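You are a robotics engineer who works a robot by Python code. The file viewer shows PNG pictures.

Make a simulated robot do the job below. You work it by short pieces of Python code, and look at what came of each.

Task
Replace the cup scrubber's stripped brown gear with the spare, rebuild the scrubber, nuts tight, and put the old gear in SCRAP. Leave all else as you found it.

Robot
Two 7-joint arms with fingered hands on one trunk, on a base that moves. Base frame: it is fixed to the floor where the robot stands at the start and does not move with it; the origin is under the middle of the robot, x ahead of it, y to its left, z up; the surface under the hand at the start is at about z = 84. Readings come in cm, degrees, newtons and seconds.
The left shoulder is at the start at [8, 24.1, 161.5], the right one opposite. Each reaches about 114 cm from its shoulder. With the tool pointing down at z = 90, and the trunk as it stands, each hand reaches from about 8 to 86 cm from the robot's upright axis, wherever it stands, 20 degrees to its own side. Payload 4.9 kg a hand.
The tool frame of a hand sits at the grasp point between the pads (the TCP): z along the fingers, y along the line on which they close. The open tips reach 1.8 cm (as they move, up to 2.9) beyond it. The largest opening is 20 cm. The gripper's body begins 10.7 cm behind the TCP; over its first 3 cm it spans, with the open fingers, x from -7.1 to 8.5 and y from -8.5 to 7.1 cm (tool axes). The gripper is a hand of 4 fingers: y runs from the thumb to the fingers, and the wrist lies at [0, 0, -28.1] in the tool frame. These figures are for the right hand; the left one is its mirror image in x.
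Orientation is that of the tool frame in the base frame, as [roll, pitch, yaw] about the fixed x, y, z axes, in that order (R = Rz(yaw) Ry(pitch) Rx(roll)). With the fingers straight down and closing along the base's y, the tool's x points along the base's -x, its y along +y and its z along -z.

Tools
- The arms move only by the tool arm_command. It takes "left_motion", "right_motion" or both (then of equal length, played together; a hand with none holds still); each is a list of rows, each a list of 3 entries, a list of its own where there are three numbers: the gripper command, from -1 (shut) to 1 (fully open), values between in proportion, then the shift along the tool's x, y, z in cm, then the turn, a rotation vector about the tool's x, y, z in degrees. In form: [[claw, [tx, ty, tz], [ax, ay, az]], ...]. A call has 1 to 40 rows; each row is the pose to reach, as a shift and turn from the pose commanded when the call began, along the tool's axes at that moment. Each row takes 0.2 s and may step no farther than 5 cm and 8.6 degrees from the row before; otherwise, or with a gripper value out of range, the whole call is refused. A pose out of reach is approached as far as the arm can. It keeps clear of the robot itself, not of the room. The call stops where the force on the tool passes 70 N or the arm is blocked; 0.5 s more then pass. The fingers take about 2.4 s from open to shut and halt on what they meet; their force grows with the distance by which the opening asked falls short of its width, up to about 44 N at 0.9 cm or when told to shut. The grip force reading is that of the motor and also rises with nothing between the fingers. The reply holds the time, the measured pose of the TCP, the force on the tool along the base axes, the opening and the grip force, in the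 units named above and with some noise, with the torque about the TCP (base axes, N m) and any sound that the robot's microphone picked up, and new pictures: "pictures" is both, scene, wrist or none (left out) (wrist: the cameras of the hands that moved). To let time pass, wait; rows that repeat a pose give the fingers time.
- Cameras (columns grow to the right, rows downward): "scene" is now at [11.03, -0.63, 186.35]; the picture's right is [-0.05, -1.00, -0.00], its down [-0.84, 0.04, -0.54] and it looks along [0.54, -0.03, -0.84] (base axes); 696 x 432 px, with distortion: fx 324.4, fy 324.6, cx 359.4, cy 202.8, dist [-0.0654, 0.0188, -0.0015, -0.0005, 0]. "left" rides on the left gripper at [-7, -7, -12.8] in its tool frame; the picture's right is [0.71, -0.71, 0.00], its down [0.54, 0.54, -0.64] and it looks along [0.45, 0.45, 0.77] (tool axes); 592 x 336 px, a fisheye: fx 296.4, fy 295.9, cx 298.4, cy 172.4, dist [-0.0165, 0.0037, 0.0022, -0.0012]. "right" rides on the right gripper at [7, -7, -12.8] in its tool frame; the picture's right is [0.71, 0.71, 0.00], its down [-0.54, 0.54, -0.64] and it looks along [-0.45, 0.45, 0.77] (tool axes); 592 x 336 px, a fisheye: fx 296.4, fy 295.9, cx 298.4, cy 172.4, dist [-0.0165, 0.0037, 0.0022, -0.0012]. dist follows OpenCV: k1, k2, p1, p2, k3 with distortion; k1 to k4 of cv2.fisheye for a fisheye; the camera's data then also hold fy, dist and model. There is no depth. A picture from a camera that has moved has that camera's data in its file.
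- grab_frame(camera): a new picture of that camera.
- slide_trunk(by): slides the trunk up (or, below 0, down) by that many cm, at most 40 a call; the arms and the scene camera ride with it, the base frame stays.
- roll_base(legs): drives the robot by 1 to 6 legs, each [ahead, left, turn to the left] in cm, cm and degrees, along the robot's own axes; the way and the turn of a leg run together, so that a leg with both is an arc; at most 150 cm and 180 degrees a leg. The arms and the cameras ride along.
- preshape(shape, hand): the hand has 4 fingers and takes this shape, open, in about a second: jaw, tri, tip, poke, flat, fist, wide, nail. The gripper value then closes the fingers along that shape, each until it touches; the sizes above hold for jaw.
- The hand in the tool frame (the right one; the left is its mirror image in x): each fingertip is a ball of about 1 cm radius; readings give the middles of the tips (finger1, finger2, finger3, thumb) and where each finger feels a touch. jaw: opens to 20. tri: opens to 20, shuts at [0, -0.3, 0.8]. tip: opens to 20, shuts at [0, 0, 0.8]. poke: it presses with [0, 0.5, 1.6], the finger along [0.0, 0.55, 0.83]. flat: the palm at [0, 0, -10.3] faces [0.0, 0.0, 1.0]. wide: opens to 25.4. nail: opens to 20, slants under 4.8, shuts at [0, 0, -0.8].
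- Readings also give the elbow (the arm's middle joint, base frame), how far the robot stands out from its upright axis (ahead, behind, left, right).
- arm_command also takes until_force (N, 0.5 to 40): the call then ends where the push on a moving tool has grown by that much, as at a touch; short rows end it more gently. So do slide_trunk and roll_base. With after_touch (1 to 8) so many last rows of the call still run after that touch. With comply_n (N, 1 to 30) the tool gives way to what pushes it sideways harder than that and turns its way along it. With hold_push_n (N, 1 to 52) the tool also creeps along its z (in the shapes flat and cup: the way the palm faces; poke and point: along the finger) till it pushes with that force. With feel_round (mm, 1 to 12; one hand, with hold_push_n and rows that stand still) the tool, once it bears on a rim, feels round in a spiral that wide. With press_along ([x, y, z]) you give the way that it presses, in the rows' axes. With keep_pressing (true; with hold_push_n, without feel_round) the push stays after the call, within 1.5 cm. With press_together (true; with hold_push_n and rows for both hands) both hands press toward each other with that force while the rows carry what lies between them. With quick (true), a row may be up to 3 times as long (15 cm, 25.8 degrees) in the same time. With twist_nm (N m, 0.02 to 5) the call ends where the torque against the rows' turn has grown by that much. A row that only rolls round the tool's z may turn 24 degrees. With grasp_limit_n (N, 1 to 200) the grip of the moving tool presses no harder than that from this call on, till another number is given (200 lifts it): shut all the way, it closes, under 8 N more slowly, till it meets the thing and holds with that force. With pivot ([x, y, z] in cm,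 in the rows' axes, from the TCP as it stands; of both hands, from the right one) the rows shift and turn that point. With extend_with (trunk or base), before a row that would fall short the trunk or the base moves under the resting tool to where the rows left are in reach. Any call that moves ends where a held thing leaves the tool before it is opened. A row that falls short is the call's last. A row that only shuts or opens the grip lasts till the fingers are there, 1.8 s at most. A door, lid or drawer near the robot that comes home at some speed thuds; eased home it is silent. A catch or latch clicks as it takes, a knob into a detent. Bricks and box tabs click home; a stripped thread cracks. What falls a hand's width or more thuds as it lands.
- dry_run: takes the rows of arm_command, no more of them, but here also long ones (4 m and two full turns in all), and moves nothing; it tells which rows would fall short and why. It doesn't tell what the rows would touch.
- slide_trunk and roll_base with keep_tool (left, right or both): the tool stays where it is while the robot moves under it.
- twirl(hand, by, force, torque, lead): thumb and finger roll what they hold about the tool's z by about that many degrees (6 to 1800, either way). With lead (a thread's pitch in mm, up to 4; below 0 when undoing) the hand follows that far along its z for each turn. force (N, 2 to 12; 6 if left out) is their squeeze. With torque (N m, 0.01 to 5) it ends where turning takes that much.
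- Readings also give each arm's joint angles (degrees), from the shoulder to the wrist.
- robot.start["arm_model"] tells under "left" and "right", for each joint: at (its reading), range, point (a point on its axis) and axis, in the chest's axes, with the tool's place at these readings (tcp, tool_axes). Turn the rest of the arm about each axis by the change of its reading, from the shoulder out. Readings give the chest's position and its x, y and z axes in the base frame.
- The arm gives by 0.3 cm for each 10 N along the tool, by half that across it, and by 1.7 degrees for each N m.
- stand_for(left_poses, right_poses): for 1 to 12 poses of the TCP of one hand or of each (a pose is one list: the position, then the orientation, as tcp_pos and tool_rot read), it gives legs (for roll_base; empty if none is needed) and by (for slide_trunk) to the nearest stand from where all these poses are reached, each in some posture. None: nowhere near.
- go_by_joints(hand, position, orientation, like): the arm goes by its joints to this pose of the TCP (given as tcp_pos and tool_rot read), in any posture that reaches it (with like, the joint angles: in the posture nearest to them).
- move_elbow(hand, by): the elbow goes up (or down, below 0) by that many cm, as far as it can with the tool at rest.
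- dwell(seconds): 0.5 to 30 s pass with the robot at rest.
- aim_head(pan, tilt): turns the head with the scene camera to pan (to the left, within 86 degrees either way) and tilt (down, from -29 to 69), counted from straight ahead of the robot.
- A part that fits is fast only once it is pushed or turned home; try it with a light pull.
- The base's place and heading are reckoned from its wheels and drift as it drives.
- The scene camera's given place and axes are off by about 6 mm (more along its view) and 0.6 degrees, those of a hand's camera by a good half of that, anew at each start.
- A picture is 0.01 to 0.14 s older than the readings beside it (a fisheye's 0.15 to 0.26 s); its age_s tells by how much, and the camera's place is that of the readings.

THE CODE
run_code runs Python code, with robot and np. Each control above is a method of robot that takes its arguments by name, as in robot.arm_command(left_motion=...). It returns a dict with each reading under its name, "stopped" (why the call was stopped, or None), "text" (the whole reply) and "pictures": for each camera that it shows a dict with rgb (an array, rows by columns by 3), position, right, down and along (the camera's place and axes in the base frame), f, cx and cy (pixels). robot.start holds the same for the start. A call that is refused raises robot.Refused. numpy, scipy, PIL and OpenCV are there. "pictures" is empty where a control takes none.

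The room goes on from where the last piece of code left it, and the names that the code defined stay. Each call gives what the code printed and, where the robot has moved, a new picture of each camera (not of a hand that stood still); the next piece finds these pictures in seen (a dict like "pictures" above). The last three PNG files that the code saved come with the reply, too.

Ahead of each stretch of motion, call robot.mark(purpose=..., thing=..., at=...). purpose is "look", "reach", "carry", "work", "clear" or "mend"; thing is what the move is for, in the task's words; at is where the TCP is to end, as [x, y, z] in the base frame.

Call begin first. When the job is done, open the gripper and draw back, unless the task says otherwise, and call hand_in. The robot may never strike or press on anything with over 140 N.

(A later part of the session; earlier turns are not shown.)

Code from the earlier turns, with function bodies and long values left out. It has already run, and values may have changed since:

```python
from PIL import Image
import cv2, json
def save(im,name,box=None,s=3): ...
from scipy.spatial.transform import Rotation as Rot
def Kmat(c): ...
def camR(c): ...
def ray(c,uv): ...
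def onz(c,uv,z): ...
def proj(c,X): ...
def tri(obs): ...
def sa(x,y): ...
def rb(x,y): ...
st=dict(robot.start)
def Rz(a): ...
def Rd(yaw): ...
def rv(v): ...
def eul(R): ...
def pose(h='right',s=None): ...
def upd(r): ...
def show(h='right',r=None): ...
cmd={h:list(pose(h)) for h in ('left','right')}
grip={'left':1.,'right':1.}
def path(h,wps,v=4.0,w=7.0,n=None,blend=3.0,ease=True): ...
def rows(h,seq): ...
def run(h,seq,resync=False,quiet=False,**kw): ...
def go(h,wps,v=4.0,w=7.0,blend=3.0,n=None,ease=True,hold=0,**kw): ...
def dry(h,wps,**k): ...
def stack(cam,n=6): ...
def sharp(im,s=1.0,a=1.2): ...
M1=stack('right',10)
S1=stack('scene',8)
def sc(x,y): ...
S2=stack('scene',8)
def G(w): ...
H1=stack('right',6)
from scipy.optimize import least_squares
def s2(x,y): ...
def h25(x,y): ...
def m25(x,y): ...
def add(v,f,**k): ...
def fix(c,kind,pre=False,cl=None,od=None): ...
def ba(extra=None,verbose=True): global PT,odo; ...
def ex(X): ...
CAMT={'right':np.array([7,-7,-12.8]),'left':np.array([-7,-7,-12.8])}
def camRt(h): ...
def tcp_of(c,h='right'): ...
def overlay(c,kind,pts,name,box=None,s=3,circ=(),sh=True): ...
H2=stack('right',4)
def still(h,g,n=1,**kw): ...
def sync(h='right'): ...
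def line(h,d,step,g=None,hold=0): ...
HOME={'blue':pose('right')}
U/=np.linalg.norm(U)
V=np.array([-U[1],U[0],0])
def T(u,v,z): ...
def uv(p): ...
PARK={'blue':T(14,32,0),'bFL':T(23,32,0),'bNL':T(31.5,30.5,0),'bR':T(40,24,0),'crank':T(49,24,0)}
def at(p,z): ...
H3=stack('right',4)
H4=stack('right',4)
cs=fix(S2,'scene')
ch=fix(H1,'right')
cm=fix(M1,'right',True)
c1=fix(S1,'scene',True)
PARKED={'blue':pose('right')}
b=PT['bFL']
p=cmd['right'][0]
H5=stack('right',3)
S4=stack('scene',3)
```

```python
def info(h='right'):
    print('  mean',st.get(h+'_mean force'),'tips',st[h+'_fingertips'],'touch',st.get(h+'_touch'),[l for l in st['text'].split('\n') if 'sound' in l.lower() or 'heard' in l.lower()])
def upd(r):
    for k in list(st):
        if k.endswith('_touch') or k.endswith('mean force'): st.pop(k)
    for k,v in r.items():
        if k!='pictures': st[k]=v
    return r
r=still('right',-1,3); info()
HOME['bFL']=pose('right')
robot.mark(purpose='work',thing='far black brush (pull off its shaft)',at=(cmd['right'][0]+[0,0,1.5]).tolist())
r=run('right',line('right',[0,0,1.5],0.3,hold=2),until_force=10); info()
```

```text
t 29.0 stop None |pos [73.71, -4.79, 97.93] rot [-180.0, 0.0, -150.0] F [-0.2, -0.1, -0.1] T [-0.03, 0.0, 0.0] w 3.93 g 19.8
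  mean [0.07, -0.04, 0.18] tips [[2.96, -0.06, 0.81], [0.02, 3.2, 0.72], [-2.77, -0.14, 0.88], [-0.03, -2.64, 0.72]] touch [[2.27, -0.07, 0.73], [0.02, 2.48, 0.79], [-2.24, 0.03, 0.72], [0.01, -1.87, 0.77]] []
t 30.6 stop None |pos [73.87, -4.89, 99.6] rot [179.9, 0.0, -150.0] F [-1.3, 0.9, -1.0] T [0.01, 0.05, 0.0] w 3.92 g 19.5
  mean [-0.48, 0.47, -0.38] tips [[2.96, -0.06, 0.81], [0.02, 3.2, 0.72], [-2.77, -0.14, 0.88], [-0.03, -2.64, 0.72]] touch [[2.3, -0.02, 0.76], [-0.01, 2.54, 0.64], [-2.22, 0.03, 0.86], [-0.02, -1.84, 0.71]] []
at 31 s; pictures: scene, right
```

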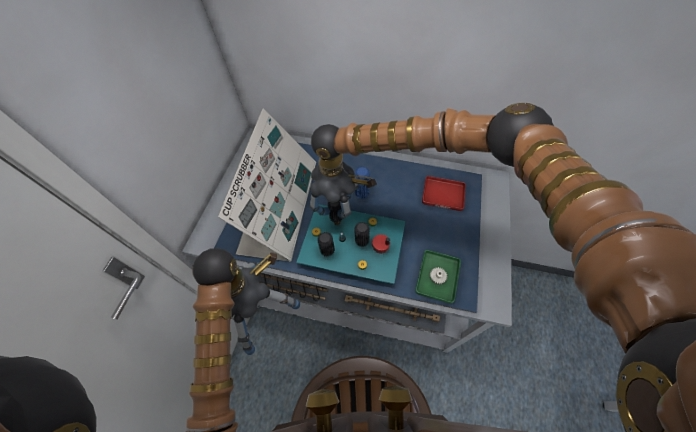

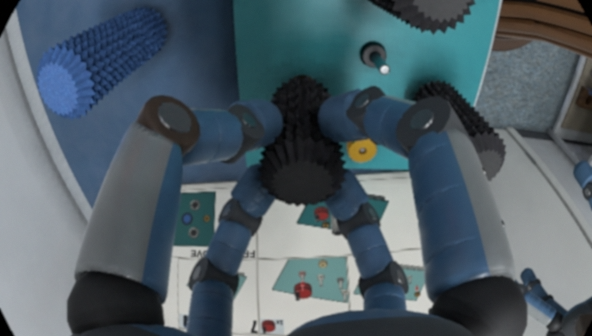

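```python
def held_off(h='right'):
    t=np.array(st[h+'_fingertips'])
    return np.array([(t[0,0]+t[2,0])/2,(t[1,1]+t[3,1])/2,0])
OFF={'blue':np.array([-0.02,-0.01,0]),'bFL':held_off()}
def chain(h,*parts):
    """parts: callables giving sequences, each starting where the last ended"""
    c0=cmd[h]; g0=grip[h]; seq=[]
    for f in parts:
        seq+=f(); cmd[h]=[np.array(seq[-1][0]),seq[-1][1]]; grip[h]=seq[-1][2]
    cmd[h]=c0; grip[h]=g0
    return seq
def touchdown(h,d=2.0,step=0.25,f=2.5,**k):
    r=run(h,line(h,[0,0,-d],step),until_force=f,**k); return r
p=cmd['right'][0]; k='bFL'
robot.mark(purpose='carry',thing='far black brush',at=at(PARK[k],93.4).tolist())
seq=chain('right',lambda:line('right',[0,0,3],1.5),lambda:path('right',[(at(p,105.5),None,None),(T(21,24,105.5),None,None),(at(PARK[k],102),None,None),(at(PARK[k],94.3),None,None)],v=3.5,blend=1.8))
run('right',seq)
touchdown('right'); info()
PARKED[k]=pose('right')
```

```text
t 33.7 stop None |pos [84.44, -22.86, 94.51] rot [179.9, -0.1, -149.9] F [0.2, -0.3, -0.2] T [-0.03, 0.0, 0.03] w 3.92 g 20.1
t 35.3 stop stopped in row 6 (right hand): the force on the tool changed by as much as was asked; the commanded pose now lies on the row's line, as far along as the tool got |pos [84.45, -22.77, 93.47] rot [-180.0, 0.0, -150.0] F [0.0, -1.2, 1.0] T [0.05, 0.02, 0.04] w 3.92 g 19.9
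  mean None tips [[2.96, -0.06, 0.81], [0.07, 3.24, 0.76], [-2.77, -0.14, 0.88], [-0.03, -2.64, 0.72]] touch [[2.36, 0.03, 0.81], [0.0, 2.53, 0.66], [-2.2, 0.1, 0.79], [-0.07, -1.94, 0.69]] []
at 35 s; pictures: scene, right
```

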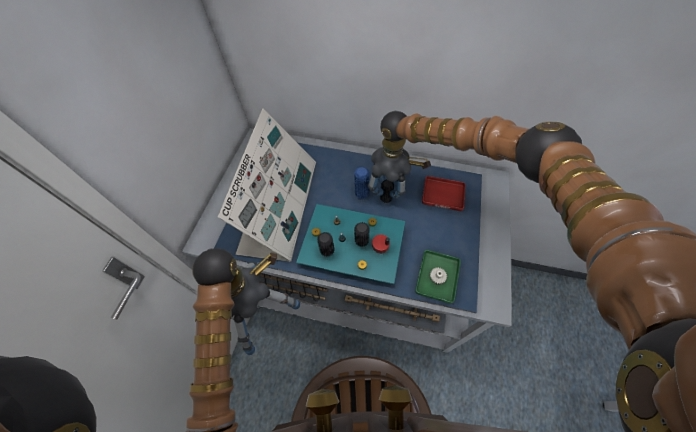

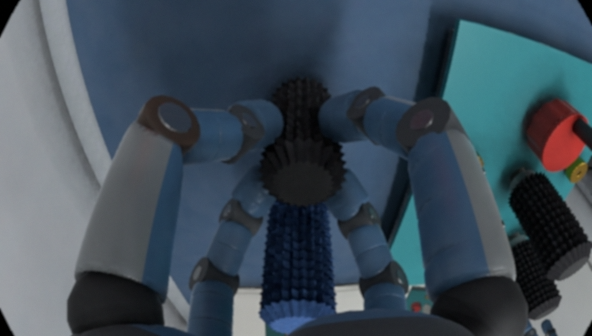

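```python
PARK['bR']=T(32,31,0); PARK['bNL']=T(40,24,0)
robot.mark(purpose='clear',thing='far black brush',at=at(PARK['bFL'],104).tolist())
still('right',G(6.8),2,quiet=True)
b=PT['bR']; p=cmd['right'][0]
robot.mark(purpose='reach',thing='black brush beside the crank',at=at(b,98.1).tolist())
r=go('right',[(at(p,103),None,None),(at(b,105),None,G(6.8)),(at(b,98.1),None,None)],v=3.5,blend=1.7,hold=1)
H6=stack('right',3)
overlay(H6,'right',[b],'a.png',(150,0,450,300),3,circ=[(b,1.4),(b-[0,0,1.1],2.1)])
S4=stack('scene',3);overlay(S4,'scene',[],'b.png',(300,150,420,270),7)
```

```text
t 39.7 stop None |pos [65.49, -12.83, 97.86] rot [180.0, 0.0, -149.8] F [-0.7, -0.7, 0.6] T [0.01, 0.03, 0.02] w 6.94 g 0.1
at 40 s; pictures: scene, right, a.png, b.png
```

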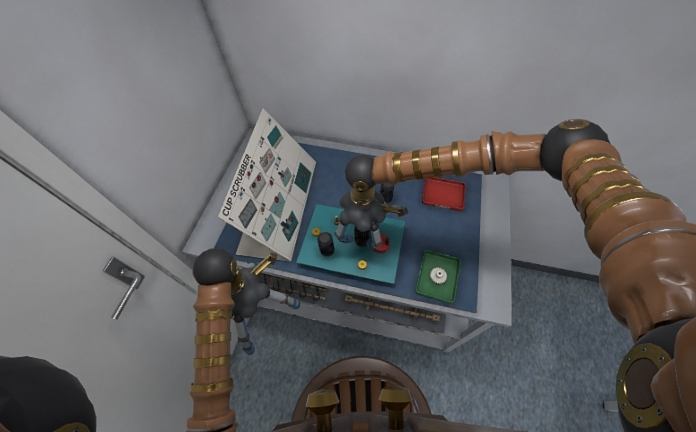

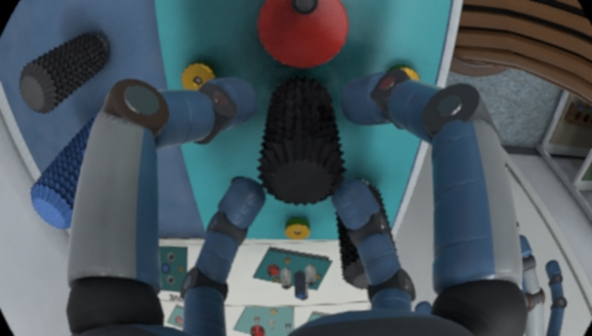

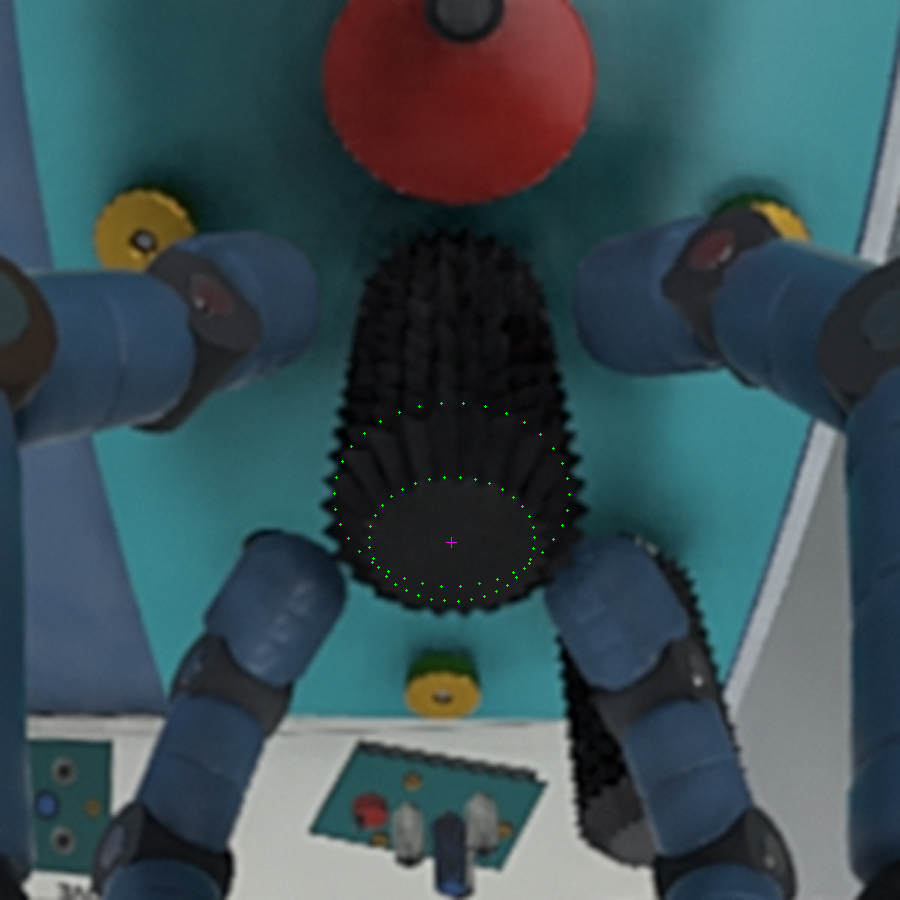

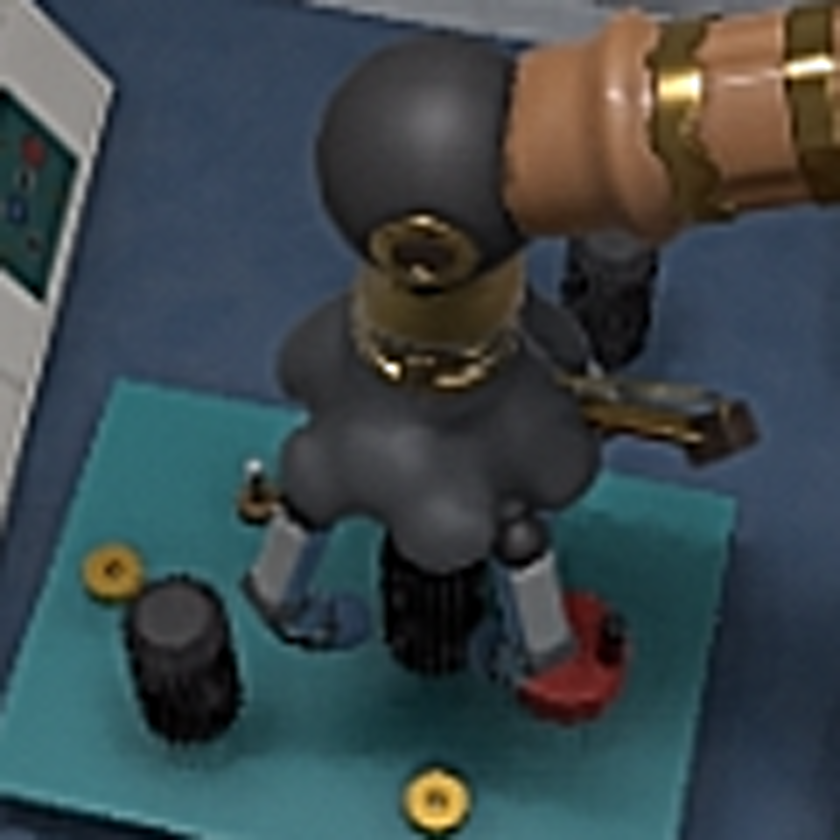

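```python
k='bR'
r=still('right',-1,3); info()
HOME[k]=pose('right'); OFF[k]=held_off()
robot.mark(purpose='work',thing='black brush (pull off its shaft)',at=(cmd['right'][0]+[0,0,1.5]).tolist())
r=run('right',line('right',[0,0,1.5],0.3),until_force=10); info()
assert not r['stopped'] and st['right_width']>3.5 and abs(st['right_contact_force'][2])<3
p=cmd['right'][0]
robot.mark(purpose='carry',thing='black brush',at=at(PARK[k],93.4).tolist())
seq=chain('right',lambda:line('right',[0,0,3],1.5),lambda:path('right',[(at(p,107),None,None),(T(29,25,106),None,None),(at(PARK[k],102),None,None),(at(PARK[k],94.2),None,None)],v=3.5,blend=1.8))
run('right',seq)
touchdown('right'); info()
PARKED[k]=pose('right')
```

```text
t 41.5 stop None |pos [65.53, -12.83, 97.84] rot [180.0, 0.0, -150.0] F [0.6, 0.2, -0.3] T [0.03, 0.02, 0.01] w 4.0 g 19.8
  mean [-0.06, -0.11, 0.1] tips [[2.92, -0.01, 0.83], [-0.04, 3.05, 0.57], [-2.91, -0.11, 0.78], [0.0, -2.67, 0.75]] touch [[2.21, -0.09, 0.83], [0.03, 2.44, 0.65], [-2.13, 0.1, 0.84], [0.01, -1.95, 0.69]] []
t 42.8 stop None |pos [65.57, -12.63, 99.42] rot [179.9, 0.0, -150.0] F [-0.3, -0.5, -1.2] T [0.0, 0.05, -0.04] w 4.01 g 19.3
  mean None tips [[2.92, -0.01, 0.83], [-0.04, 3.05, 0.57], [-2.91, -0.11, 0.78], [0.0, -2.67, 0.75]] touch [[2.22, -0.02, 0.75], [0.01, 2.37, 0.67], [-2.17, 0.05, 0.81], [-0.01, -1.98, 0.68]] []
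t 46.1 stop None |pos [80.92, -30.89, 94.08] rot [180.0, 0.0, -149.9] F [0.3, 0.0, 0.5] T [0.01, 0.01, 0.01] w 3.98 g 20.1
t 47.6 stop stopped in row 5 (right hand): the force on the tool changed by as much as was asked; the commanded pose now lies on the row's line, as far along as the tool got |pos [81.07, -31.07, 93.22] rot [179.9, -0.1, -150.0] F [0.2, 1.4, 0.7] T [-0.01, -0.02, -0.01] w 4.02 g 19.9
  mean None tips [[2.92, -0.01, 0.83], [-0.04, 3.05, 0.57], [-2.84, 0.12, 0.77], [0.0, -2.67, 0.75]] touch [[2.22, 0.03, 0.8], [0.05, 2.4, 0.71], [-2.14, 0.17, 0.85], [-0.04, -2.01, 0.64]] []
at 48 s; pictures: scene, right
```

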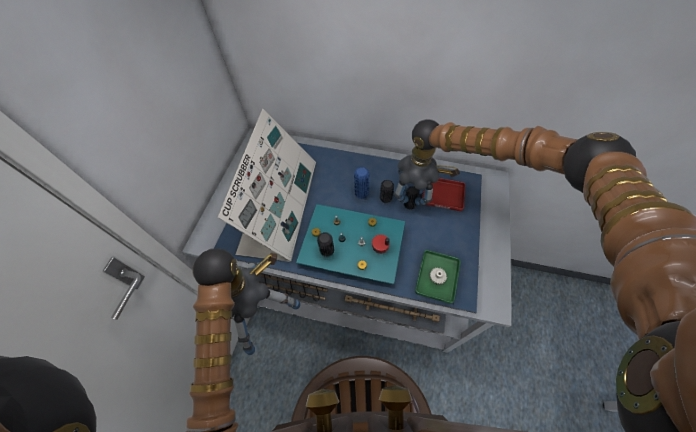

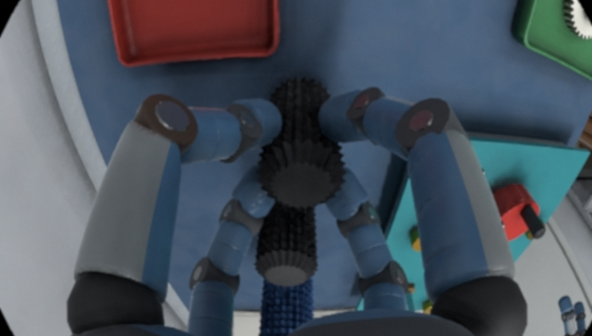

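```python
H7=stack('right',3)
robot.mark(purpose='clear',thing='black brush',at=at(PARK['bR'],103).tolist())
still('right',G(6.8),2,quiet=True)
k='bNL'; b=PT[k]+[-0.05,0.05,0]; p=cmd['right'][0]
robot.mark(purpose='reach',thing='near black brush',at=at(b,98.1).tolist())
r=go('right',[(at(p,102),None,None),(at(b,105),None,G(6.8)),(at(b,98.1),None,None)],v=3.8,blend=1.7,hold=1)
H8=stack('right',3)
overlay(H8,'right',[b],'a.png',(100,0,450,300),3,circ=[(b,1.4),(b-[0,0,1.1],2.1)])
r=still('right',-1,3); info()
HOME[k]=pose('right'); OFF[k]=held_off()
```

```text
t 52.5 stop None |pos [62.88, -1.42, 97.96] rot [-179.9, -0.1, -149.9] F [0.0, -1.2, 0.6] T [0.02, 0.04, 0.02] w 6.87 g 0.1
t 54.5 stop None |pos [62.86, -1.43, 97.95] rot [180.0, 0.1, -150.0] F [-0.2, 0.8, -0.2] T [0.05, 0.04, 0.01] w 4.25 g 20.3
  mean [-0.14, 0.3, 0.06] tips [[2.97, -0.01, 0.69], [0.07, 2.77, 0.84], [-2.74, -0.02, 0.67], [0.03, -2.95, 0.69]] touch [[2.28, -0.03, 0.75], [-0.03, 2.05, 0.77], [-2.17, -0.06, 0.68], [-0.06, -2.28, 0.75]] []
at 55 s; pictures: scene, right, a.png
```

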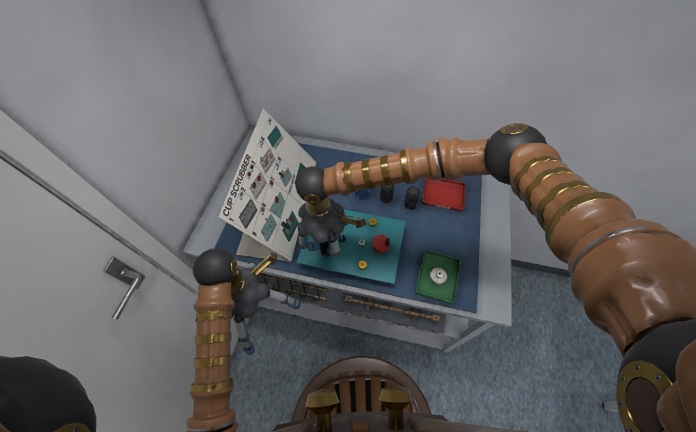

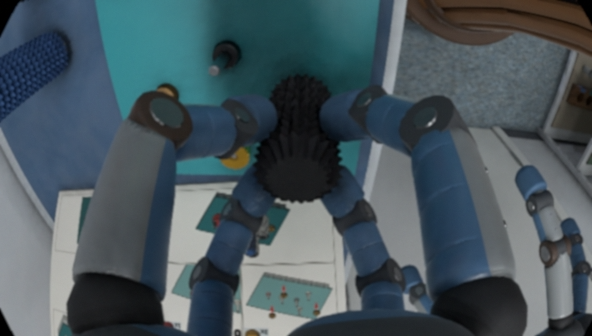

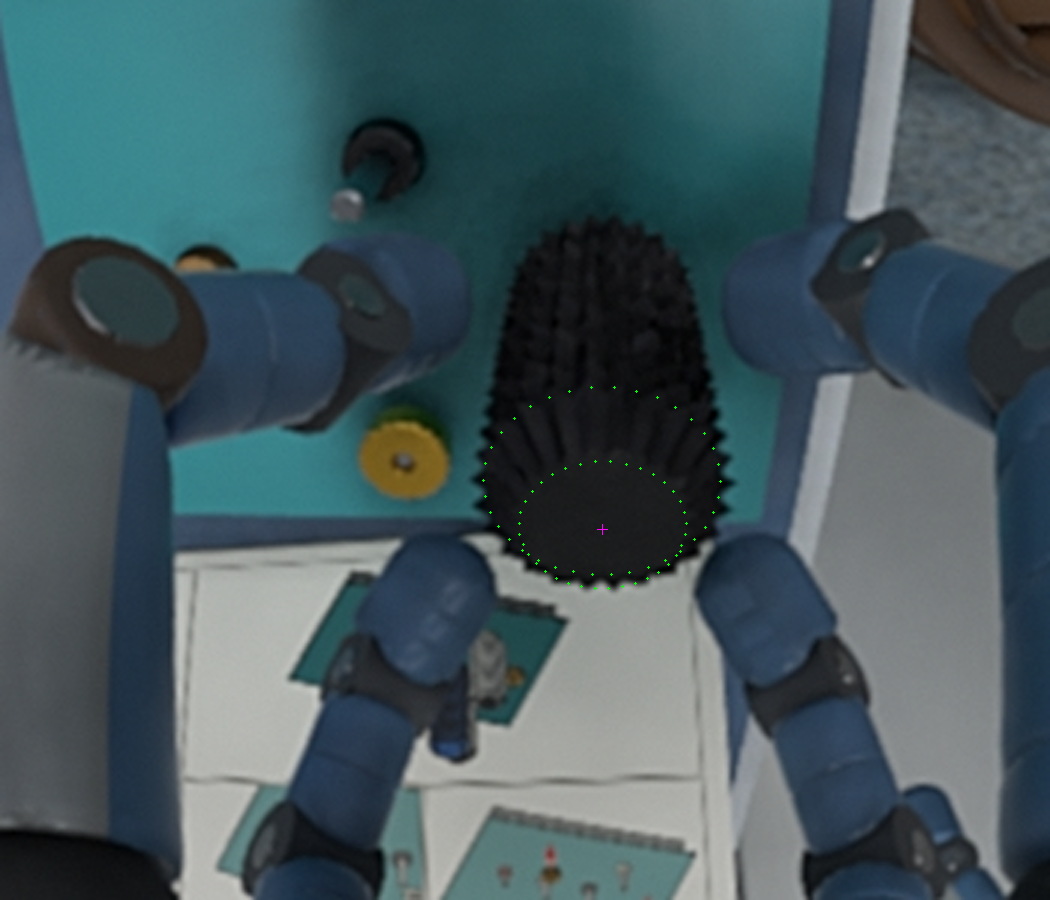

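```python
RES=[]
def run(h,seq,resync=False,quiet=False,gain=0.2,**kw):
    kw.setdefault('pictures','wrist')
    p0=np.array(cmd[h][0])
    r=upd(robot.arm_command(**{h+'_motion':rows(h,seq)},**kw))
    grip[h]=seq[-1][2]; pm,Rm=pose(h)
    pc=tcp_of(r['pictures'][h],h)[0] if h in r['pictures'] else pm
    if resync or 'comply_n' in kw or 'feel_round' in kw: cmd[h]=[pm,Rm]
    elif 'hold_push_n' in kw:
        z=seq[-1][1][:,2]; cmd[h]=[seq[-1][0]+z*((pm-seq[-1][0])@z),seq[-1][1]]
    elif r['stopped']:
        pts=[p0]+[s[0] for s in seq]; best=None
        for i,(a,b) in enumerate(zip(pts[:-1],pts[1:])):
            d=b-a; t=np.clip(((pm+pc)/2-a)@d/max(d@d,1e-9),0,1); q=a+t*d; e=np.linalg.norm(q-pm)
            if best is None or e<best[0]: best=(e,q,seq[i][1])
        dR=np.degrees(Rot.from_matrix(best[2].T@Rm).magnitude())
        cmd[h]=[best[1],best[2] if dR<0.6 else Rm]
    else:
        cmd[h]=[np.array(seq[-1][0]),seq[-1][1]]
        if np.linalg.norm(seq[-1][0]-p0)>1 and np.linalg.norm(st[h+'_contact_force'])<3:
            e=pm-cmd[h][0]; ec=pc-cmd[h][0]; RES.append((h,cmd[h][0].copy(),e,ec))
            if not quiet: print('  resid',e,'cam',ec)
            if np.linalg.norm(e)<0.6: cmd[h][0]=cmd[h][0]+gain*(e+ec)/2
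            else: print('  !! far from command')
    if not quiet: show(h,r)
    return r
print(tcp_of(H8)[0],cmd['right'][0])
robot.mark(purpose='work',thing='near black brush (pull off its shaft)',at=(cmd['right'][0]+[0,0,1.5]).tolist())
r=run('right',line('right',[0,0,1.5],0.3),until_force=10,gain=0); info()
assert not r['stopped'] and st['right_width']>3.5 and abs(st['right_contact_force'][2])<3
p=cmd['right'][0]
robot.mark(purpose='carry',thing='near black brush',at=at(PARK[k],93.4).tolist())
seq=chain('right',lambda:line('right',[0,0,3],1.5),lambda:path('right',[(at(p,107),None,None),(T(31,20,107),None,None),(at(PARK[k],102),None,None),(at(PARK[k],94.2),None,None)],v=3.8,blend=1.8))
run('right',seq)
touchdown('right'); info()
PARKED[k]=pose('right')
```

```text
[62.72 -1.36 97.97] [62.83 -1.78 98.1 ]
  resid [-0.07  0.15 -0.09] cam [-0.24  0.35 -0.03]
t 55.9 stop None |pos [62.76, -1.63, 99.51] rot [179.9, 0.2, -150.0] F [-0.6, 0.5, -0.7] T [0.07, 0.0, 0.01] w 4.25 g 19.9
  mean None tips [[2.97, -0.01, 0.69], [0.07, 2.77, 0.84], [-2.74, -0.02, 0.67], [0.03, -2.95, 0.69]] touch [[2.24, 0.01, 0.68], [-0.01, 2.05, 0.77], [-2.17, 0.06, 0.74], [0.07, -2.27, 0.74]] []
  resid [ 0.11  0.3  -0.12] cam [-0.16  0.48  0.01]
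t 60.3 stop None |pos [72.19, -36.51, 94.08] rot [179.9, 0.2, -150.0] F [0.1, 0.3, -1.2] T [0.02, -0.01, 0.02] w 4.23 g 20.2
t 62.0 stop stopped in row 6 (right hand): the force on the tool changed by as much as was asked; the commanded pose now lies on the row's line, as far along as the tool got |pos [72.11, -36.65, 93.29] rot [180.0, 0.1, -150.0] F [0.0, -0.2, 1.0] T [-0.04, 0.0, 0.02] w 4.3 g 19.9
  mean None tips [[2.97, -0.01, 0.69], [0.07, 2.77, 0.84], [-2.66, 0.09, 0.69], [-0.05, -2.93, 0.74]] touch [[2.42, -0.01, 0.73], [-0.01, 2.24, 0.76], [-2.08, 0.14, 0.75], [0.03, -2.25, 0.69]] []
at 62 s; pictures: scene, right
```

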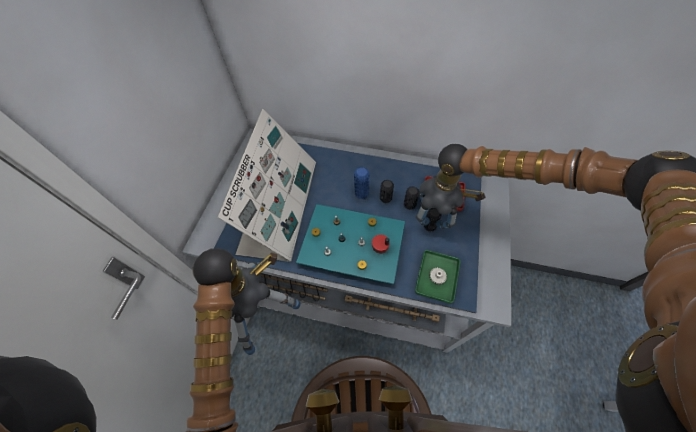

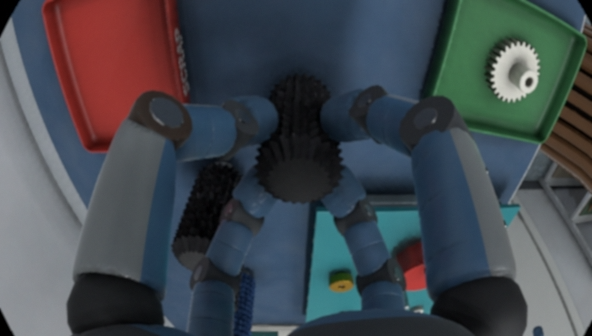

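```python
H9=stack('right',3)
cmd['right'][0]=cmd['right'][0]+[-0.03,0.2,0]
robot.mark(purpose='clear',thing='near black brush',at=at(PARK['bNL'],101).tolist())
still('right',G(6.8),2,quiet=True)
k='crank'; b=PT[k]+[-0.1,0.05,0]; p=cmd['right'][0]
robot.mark(purpose='reach',thing='red crank',at=at(b,91.8).tolist())
r=go('right',[(at(p,100),None,None),(at(b,100),None,G(7.8)),(at(b,91.8),None,None)],v=3.5,blend=1.7,hold=1,gain=0.35)
H10=stack('right',3)
overlay(H10,'right',[b],'a.png',(100,0,500,300),3,circ=[(b,2.6)])
```

```text
resid [ 0.04  0.07 -0.15] cam [ 0.02  0.26 -0.13]
t 66.5 stop None |pos [63.88, -18.58, 91.65] rot [179.9, 0.1, -150.0] F [-0.2, 0.2, 0.1] T [0.0, 0.02, -0.01] w 7.8 g 0.1
at 66 s; pictures: scene, right, a.png
```

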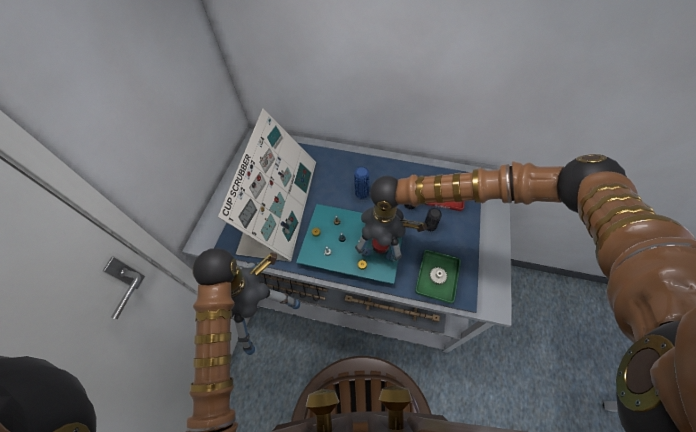

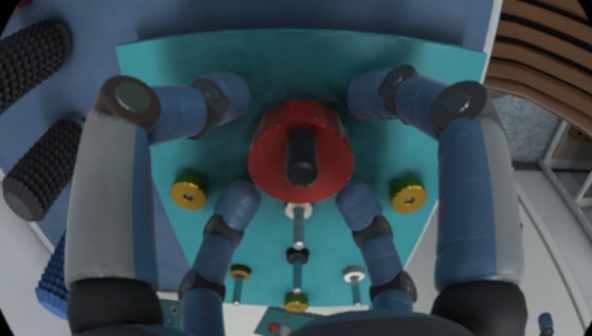

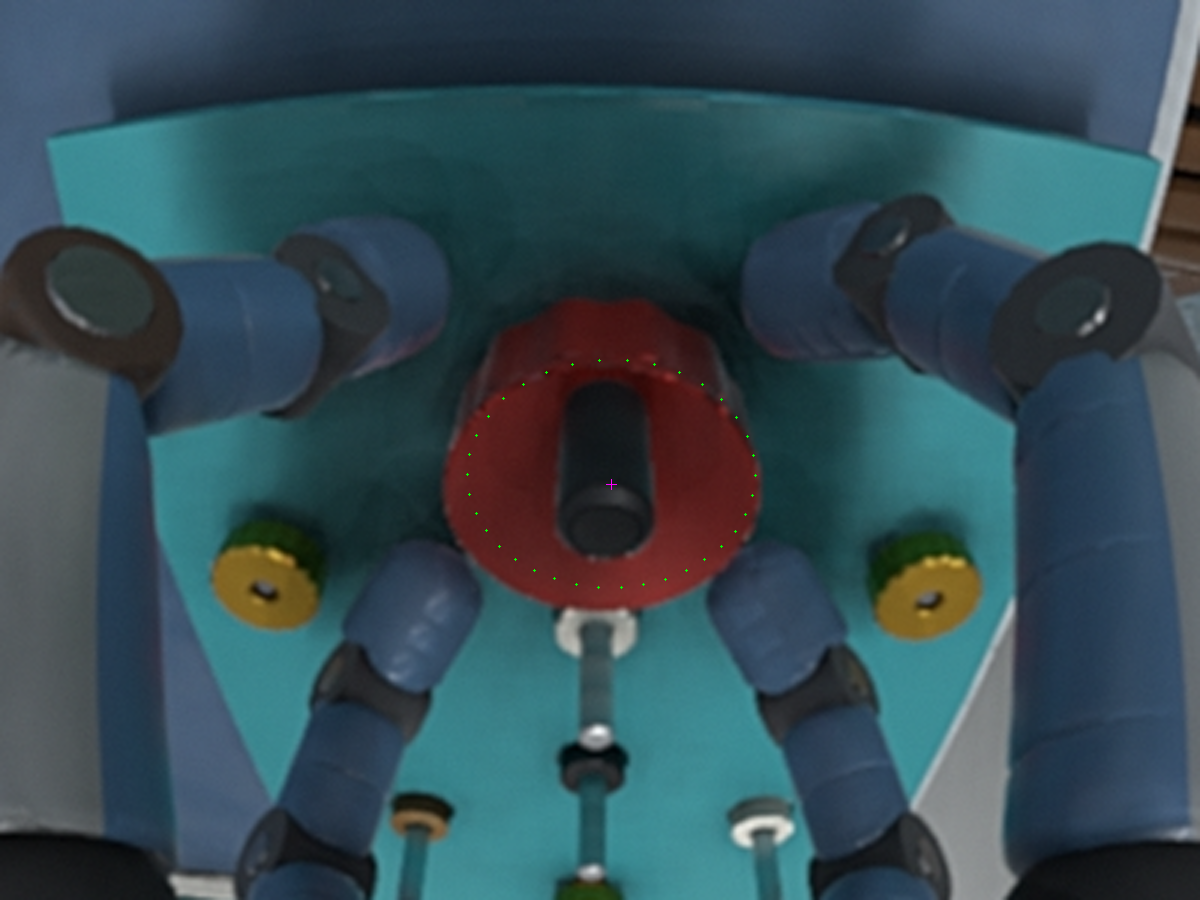

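```python
r=still('right',-1,3); info()
HOME[k]=(cmd['right'][0].copy(),cmd['right'][1]); OFF[k]=held_off()
H11=stack('right',3)
robot.mark(purpose='work',thing='red crank (pull off its shaft)',at=(cmd['right'][0]+[0,0,1.5]).tolist())
r=run('right',line('right',[0,0,1.5],0.3),until_force=10,gain=0); info()
```

```text
t 68.6 stop None |pos [63.89, -18.58, 91.64] rot [180.0, 0.1, -150.0] F [-1.3, 0.7, 0.6] T [-0.03, 0.02, 0.04] w 4.95 g 20.1
  mean [0.05, 0.14, 0.38] tips [[3.49, -0.06, 0.79], [0.1, 3.43, 0.73], [-3.12, -0.13, 0.82], [-0.01, -3.36, 0.73]] touch [[2.9, -0.12, 0.83], [-0.05, 2.7, 0.81], [-2.56, 0.01, 0.8], [0.08, -2.71, 0.72]] []
  resid [ 0.1   0.02 -0.02] cam [-0.14  0.06  0.03]
t 70.0 stop None |pos [63.95, -18.57, 93.23] rot [179.8, 0.1, -149.8] F [-1.0, 2.1, -0.6] T [0.04, -0.04, 0.01] w 4.93 g 19.6
  mean None tips [[3.49, -0.06, 0.79], [0.1, 3.43, 0.73], [-3.12, -0.13, 0.82], [-0.01, -3.36, 0.73]] touch [[2.85, -0.12, 0.78], [0.02, 2.66, 0.87], [-2.57, -0.05, 0.82], [0.09, -2.67, 0.76]] []
at 70 s; pictures: scene, right
```

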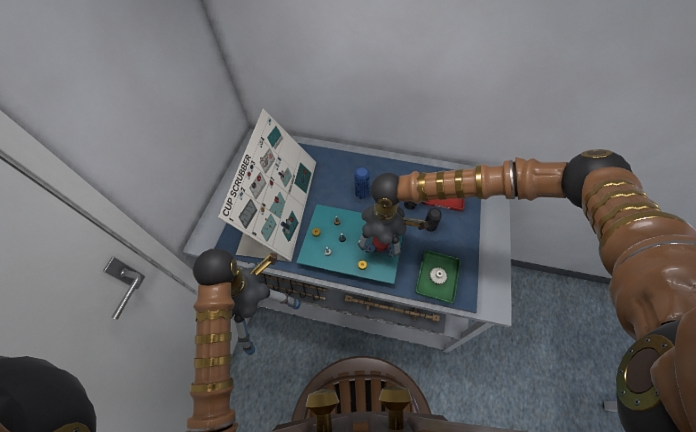

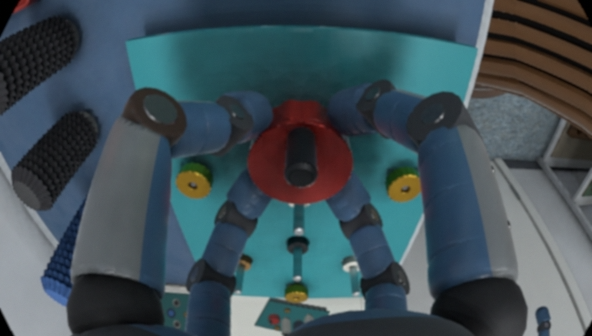

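```python
PARK['crank']=T(50.5,24,0); p=cmd['right'][0]
robot.mark(purpose='carry',thing='red crank',at=at(PARK[k],87.2).tolist())
seq=chain('right',lambda:line('right',[0,0,2],1.0),lambda:path('right',[(at(p,99),None,None),(T(44,18,99.5),None,None),(at(PARK[k],98),None,None),(at(PARK[k],88.1),None,None)],v=3.5,blend=1.8))
run('right',seq)
touchdown('right',d=1.75); info()
PARKED[k]=(cmd['right'][0].copy(),cmd['right'][1])
H12=stack('right',3); S5=stack('scene',8)
overlay(S5,'scene',[],'a.png',(295,195,415,290),10)
```

```text
resid [-0.24 -0.26 -0.09] cam [-0.39 -0.14  0.01]
t 73.6 stop None |pos [68.98, -47.18, 88.01] rot [179.7, 0.0, -149.9] F [-0.3, -0.2, -0.9] T [0.0, 0.0, -0.02] w 4.92 g 20.1
t 75.2 stop stopped in row 6 (right hand): the force on the tool changed by as much as was asked; the commanded pose now lies on the row's line, as far along as the tool got |pos [69.1, -47.09, 87.16] rot [179.9, 0.0, -149.9] F [-0.3, 0.7, 0.4] T [0.06, -0.01, 0.02] w 4.92 g 20.0
  mean None tips [[3.42, -0.04, 0.9], [0.1, 3.43, 0.73], [-3.2, 0.03, 0.75], [-0.01, -3.36, 0.73]] touch [[2.93, -0.15, 0.76], [0.05, 2.73, 0.79], [-2.56, 0.15, 0.81], [0.12, -2.63, 0.75]] []
at 75 s; pictures: scene, right, a.png
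```

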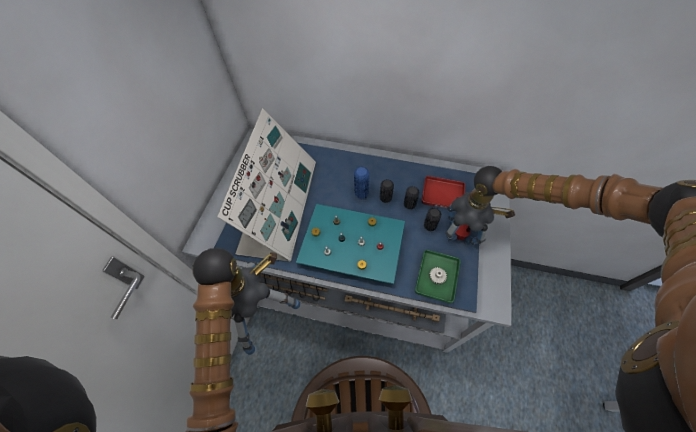

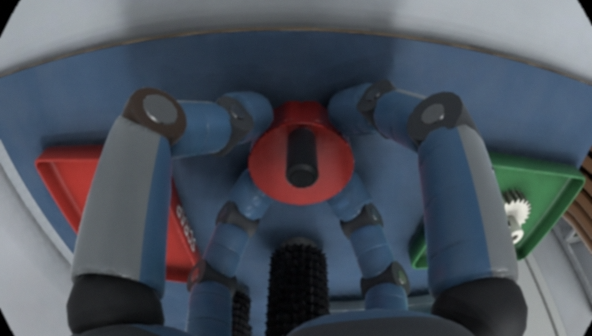

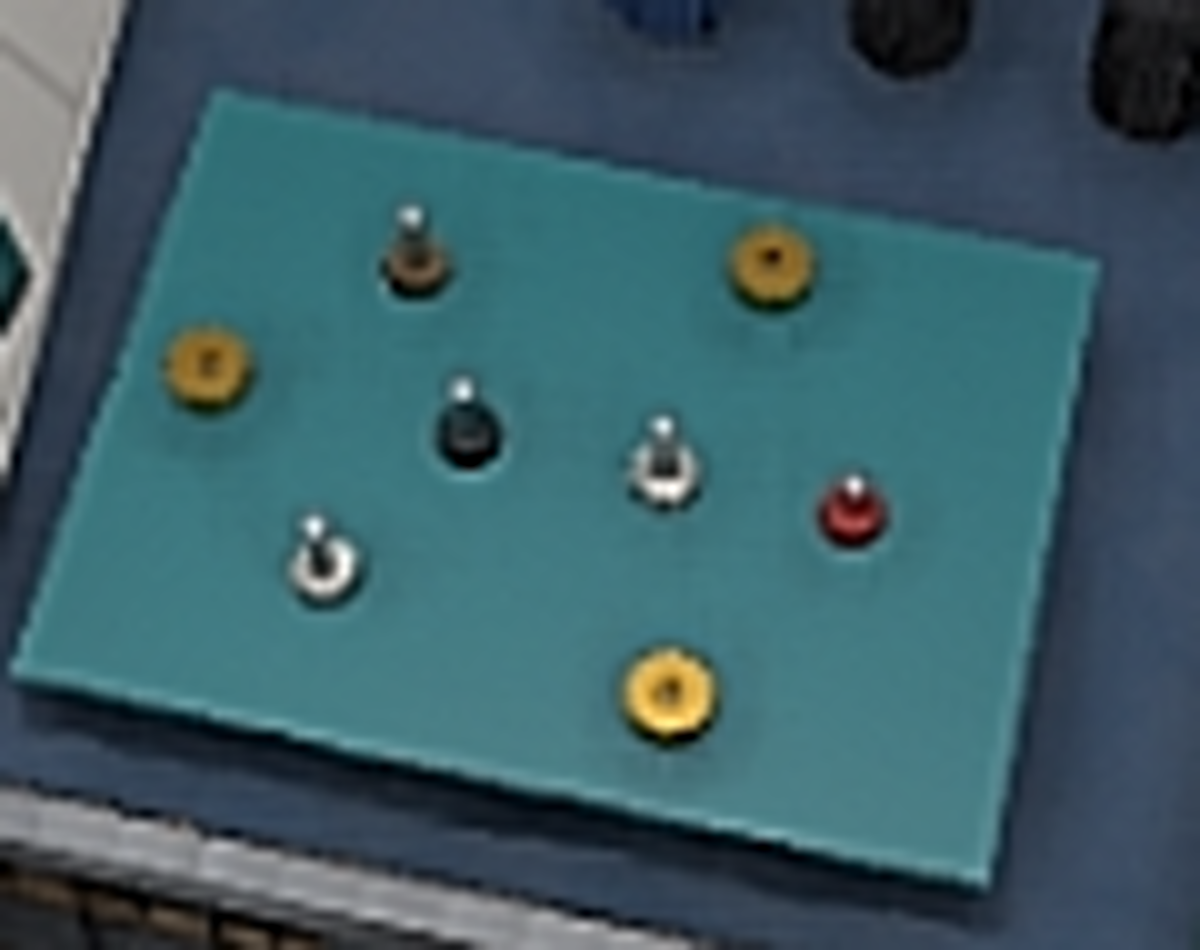

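```python
from scipy import ndimage as ndi
def rect(c,kind,ctr,half=3.0,ppc=40,cc=None):
    cc=cc or fix(c,kind); n=int(2*half*ppc); g=(np.arange(n)+.5)/ppc-half
    A,B=np.meshgrid(g,g); X=np.array(ctr)+A[...,None]*U-B[...,None]*V
    m=proj(cc,X.reshape(-1,3)).reshape(n,n,2).astype(np.float32)
    im=c['rgbf'] if 'rgbf' in c else c['rgb'].astype(np.float32)
    return cv2.remap(im,m[...,0],m[...,1],cv2.INTER_CUBIC),X
def circfit(P2,r0=None):
    c0=P2.mean(0)
    if r0: s=least_squares(lambda x:np.hypot(*(P2-x).T)-r0,c0,loss='cauchy',f_scale=0.03); return s.x,r0,np.median(abs(s.fun))
    s=least_squares(lambda x:np.hypot(*(P2-x[:2]).T)-x[2],[*c0,np.hypot(*(P2-c0).T).mean()],loss='cauchy',f_scale=0.03); return s.x[:2],s.x[2],np.median(abs(s.fun))
def nutfit(c,kind,ctr,r0=None):
    im,X=rect(c,kind,ctr,2.6); y=im[...,0]-0.5*im[...,1]-0.5*im[...,2]
    n=len(y); ref=np.percentile(y[n//4:3*n//4,n//4:3*n//4],75)
    if ref<8: return None,im
    m=y>ref*0.3; lab,_=ndi.label(m); ids=lab[n//4:3*n//4,n//4:3*n//4]; m=ndi.binary_fill_holes(lab==np.bincount(ids[ids>0]).argmax())
    e=m&~ndi.binary_erosion(m); cxy,r,err=circfit(X[e][:,:2],r0)
    im=im.copy(); im[e]=[255,0,255]
    return (np.array([*cxy,ctr[2]]),r,err),im
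def sheet(ims,name,cols=6):
    ims=[np.clip(i,0,255).astype(np.uint8) for i in ims]
    while len(ims)%cols: ims.append(np.zeros_like(ims[0]))
    Image.fromarray(np.vstack([np.hstack(ims[i:i+cols]) for i in range(0,len(ims),cols)])).save(name)
HV=dict(H3=H3,H4=H4,H5=H5,H6=H6,H8=H8,H9=H9,H10=H10,H11=H11,S5=S5,S2=S2)
ims=[];NF={}
for v,n in [('H3','nF'),('H4','nF'),('H5','nL'),('H6','nL'),('H6','nF'),('H8','nL'),('H9','nF'),('H10','nF'),('H10','nN'),('H11','nF'),('H11','nN'),('H3','nN'),('S5','nF'),('S5','nL'),('S5','nN'),('S2','nF'),('S2','nL'),('S2','nN')]:
    kind='scene' if v[0]=='S' else 'right'
    o,im=nutfit(HV[v],kind,PT[n]); ims.append(im); NF[v,n]=o
    print(v,n,o[0],o[0]-PT[n],round(o[1],2),round(o[2],3))
sheet(ims,'a.png')
```

```text
H3 nF [ 72.76 -16.7   90.66] [0.19 0.04 0.  ] 1.32 0.014
H4 nF [ 72.49 -16.68  90.66] [-0.08  0.06  0.  ] 1.34 0.014
H5 nL [69.7   2.22 90.66] [-0.1  0.2  0. ] 1.36 0.018
H6 nL [69.83  2.17 90.66] [0.04 0.15 0.  ] 1.35 0.041
H6 nF [ 72.55 -16.72  90.66] [-0.02  0.02  0.  ] 1.35 0.04
H8 nL [69.63  1.82 90.66] [-0.17 -0.21  0.  ] 1.31 0.025
H9 nF [ 72.56 -16.31  90.66] [-0.    0.44  0.  ] 1.41 0.048
H10 nF [ 72.74 -16.68  90.66] [0.17 0.07 0.  ] 1.32 0.023
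H10 nN [ 57.62 -12.33  90.66] [0.07 0.18 0.  ] 1.33 0.026
H11 nF [ 72.73 -16.69  90.66] [0.16 0.05 0.  ] 1.35 0.023
H11 nN [ 57.59 -12.34  90.66] [0.04 0.16 0.  ] 1.37 0.016
H3 nN [ 56.87 -13.58  90.66] [-0.68 -1.08  0.  ] 2.25 0.297
S5 nF [ 72.45 -16.72  90.66] [-0.12  0.02  0.  ] 1.24 0.031
S5 nL [69.67  2.   90.66] [-0.12 -0.03  0.  ] 1.24 0.029
S5 nN [ 57.49 -12.46  90.66] [-0.06  0.04  0.  ] 1.34 0.017
S2 nF [ 72.4  -16.66  90.66] [-0.16  0.09  0.  ] 1.26 0.032
S2 nL [69.66  2.02 90.66] [-0.14 -0.    0.  ] 1.25 0.032
S2 nN [ 57.46 -12.45  90.66] [-0.09  0.05  0.  ] 1.34 0.014
at 75 s; pictures: a.png
```

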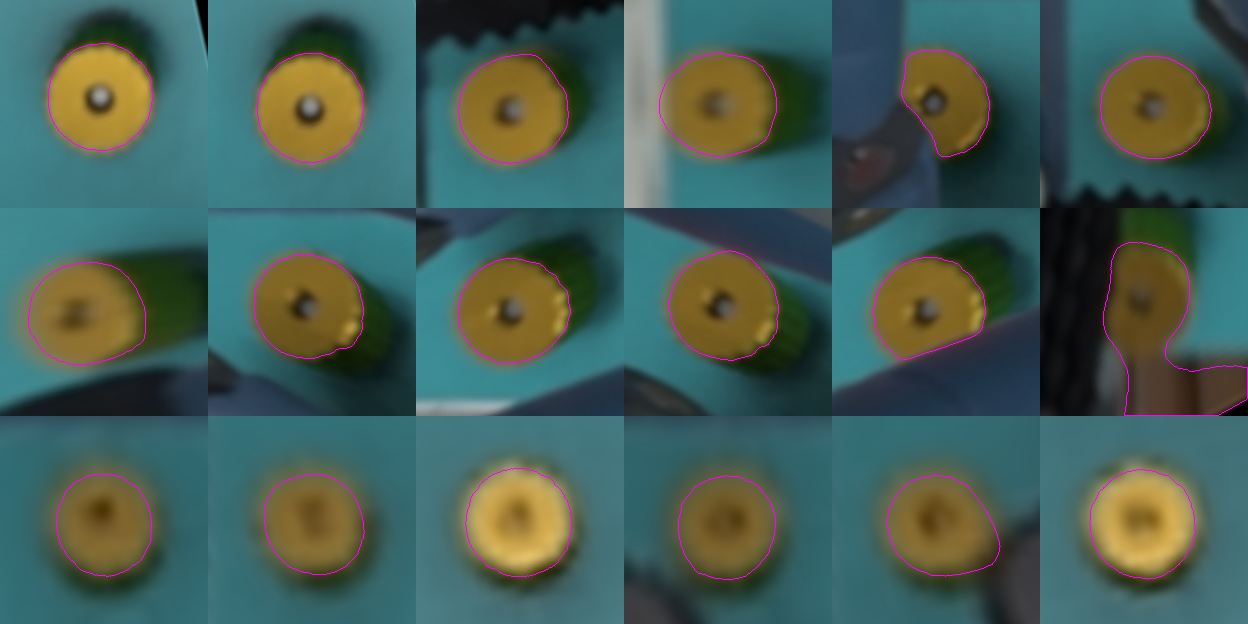

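```python
NUT={'nF':np.array([72.62,-16.70,90.68]),'nL':np.array([69.72,2.1,90.68]),'nN':np.array([57.57,-12.40,90.68])}
YT=np.degrees(np.arctan2(V[1],V[0]))
robot.mark(purpose='clear',thing='red crank',at=at(PARK['crank'],97).tolist())
still('right',G(7.6),2,quiet=True)
p=cmd['right'][0]; b=NUT['nN']
robot.mark(purpose='reach',thing='near nut',at=at(b,91.2).tolist())
r=go('right',[(at(p,99.5),None,None),(at(b,100),Rd(YT),G(12))],v=3.8,blend=1.7)
r=upd(robot.preshape(shape='tip',hand='right')); show(); info(); grip['right']=1.0
H13=stack('right',3)
```

```text
resid [-0.11 -0.3  -0.22] cam [-0.   -0.06 -0.1 ]
t 80.6 stop None |pos [57.46, -12.7, 99.78] rot [-179.9, 0.2, 164.2] F [0.0, 1.0, 0.5] T [0.01, 0.01, 0.02] w 11.89 g 0.0
t 81.5 stop None |pos [57.46, -12.72, 99.79] rot [-179.9, 0.2, 164.2] F [0.2, 0.5, -0.1] T [0.0, 0.01, 0.0] w 19.6 g 0.0
  mean None tips [[14.04, -0.06, -0.8], [0.02, 10.95, 0.8], [-13.98, 0.06, -0.84], [-0.06, -11.13, 0.81]] touch None []
at 82 s; pictures: scene, right
```

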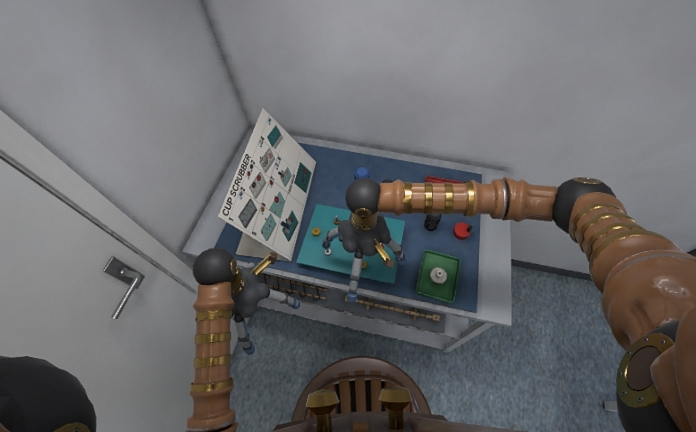

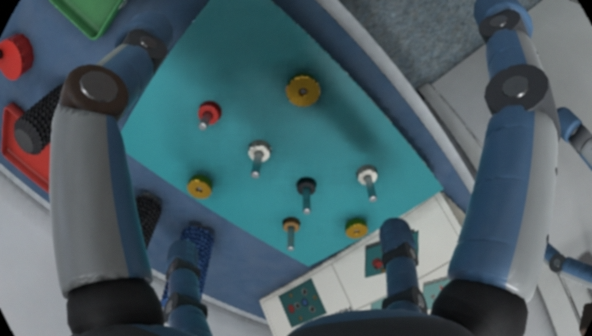

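```python
def toolcam(c,h='right'):
    d=dict(c); R=camRt(h); d.update(position=CAMT[h].astype(float),right=R[:,0],down=R[:,1],along=R[:,2]); return fix(d,h)
tc=toolcam(H2)
def onplane(c,uv,n,off):
    d=ray(c,uv); p=c['position']; n=np.array(n,float); return p+d*(off-p@n)/(d@n)
print('thumb (plane x=1.1), finger1 (plane y=-1.1)')
for nm,pts in [('w7.5',[(134,102),(216,101)]),('w4.67',[(159,110),(238,117)]),('w4.0',[(170,117),(244,123)]),('w14',[(93,83),(170,66)]),('w20',[(98,84),(122,26)])]:
    print(nm,[onplane(tc,p,[1,0,0],1.1) for p in pts])
print('side',[onplane(tc,p,[0,1,0],-1.1) for p in [(513,86),(503,20)]])
ims=[]
overlay(H13,'right',[],'a.png',(170,50,410,270),5)
overlay(H10,'right',[],'b.png',(200,180,400,320),6)
```

```text
thumb (plane x=1.1), finger1 (plane y=-1.1)
w7.5 [array([ 1.1 , -8.45, -5.9 ]), array([ 1.1 , -6.12, -2.82])]
w4.67 [array([ 1.1 , -7.67, -5.48]), array([ 1.1 , -4.99, -2.75])]
w4.0 [array([ 1.1 , -7.24, -5.43]), array([ 1.1 , -4.66, -2.84])]
w14 [array([ 1.1 , -9.82, -6.35]), array([ 1.1 , -8.45, -2.86])]
w20 [array([ 1.1 , -9.69, -6.25]), array([  1.1 , -11.15,  -2.67])]
side [array([ 9.71, -1.1 , -6.16]), array([11.98, -1.1 , -2.77])]
at 82 s; pictures: a.png, b.png
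```

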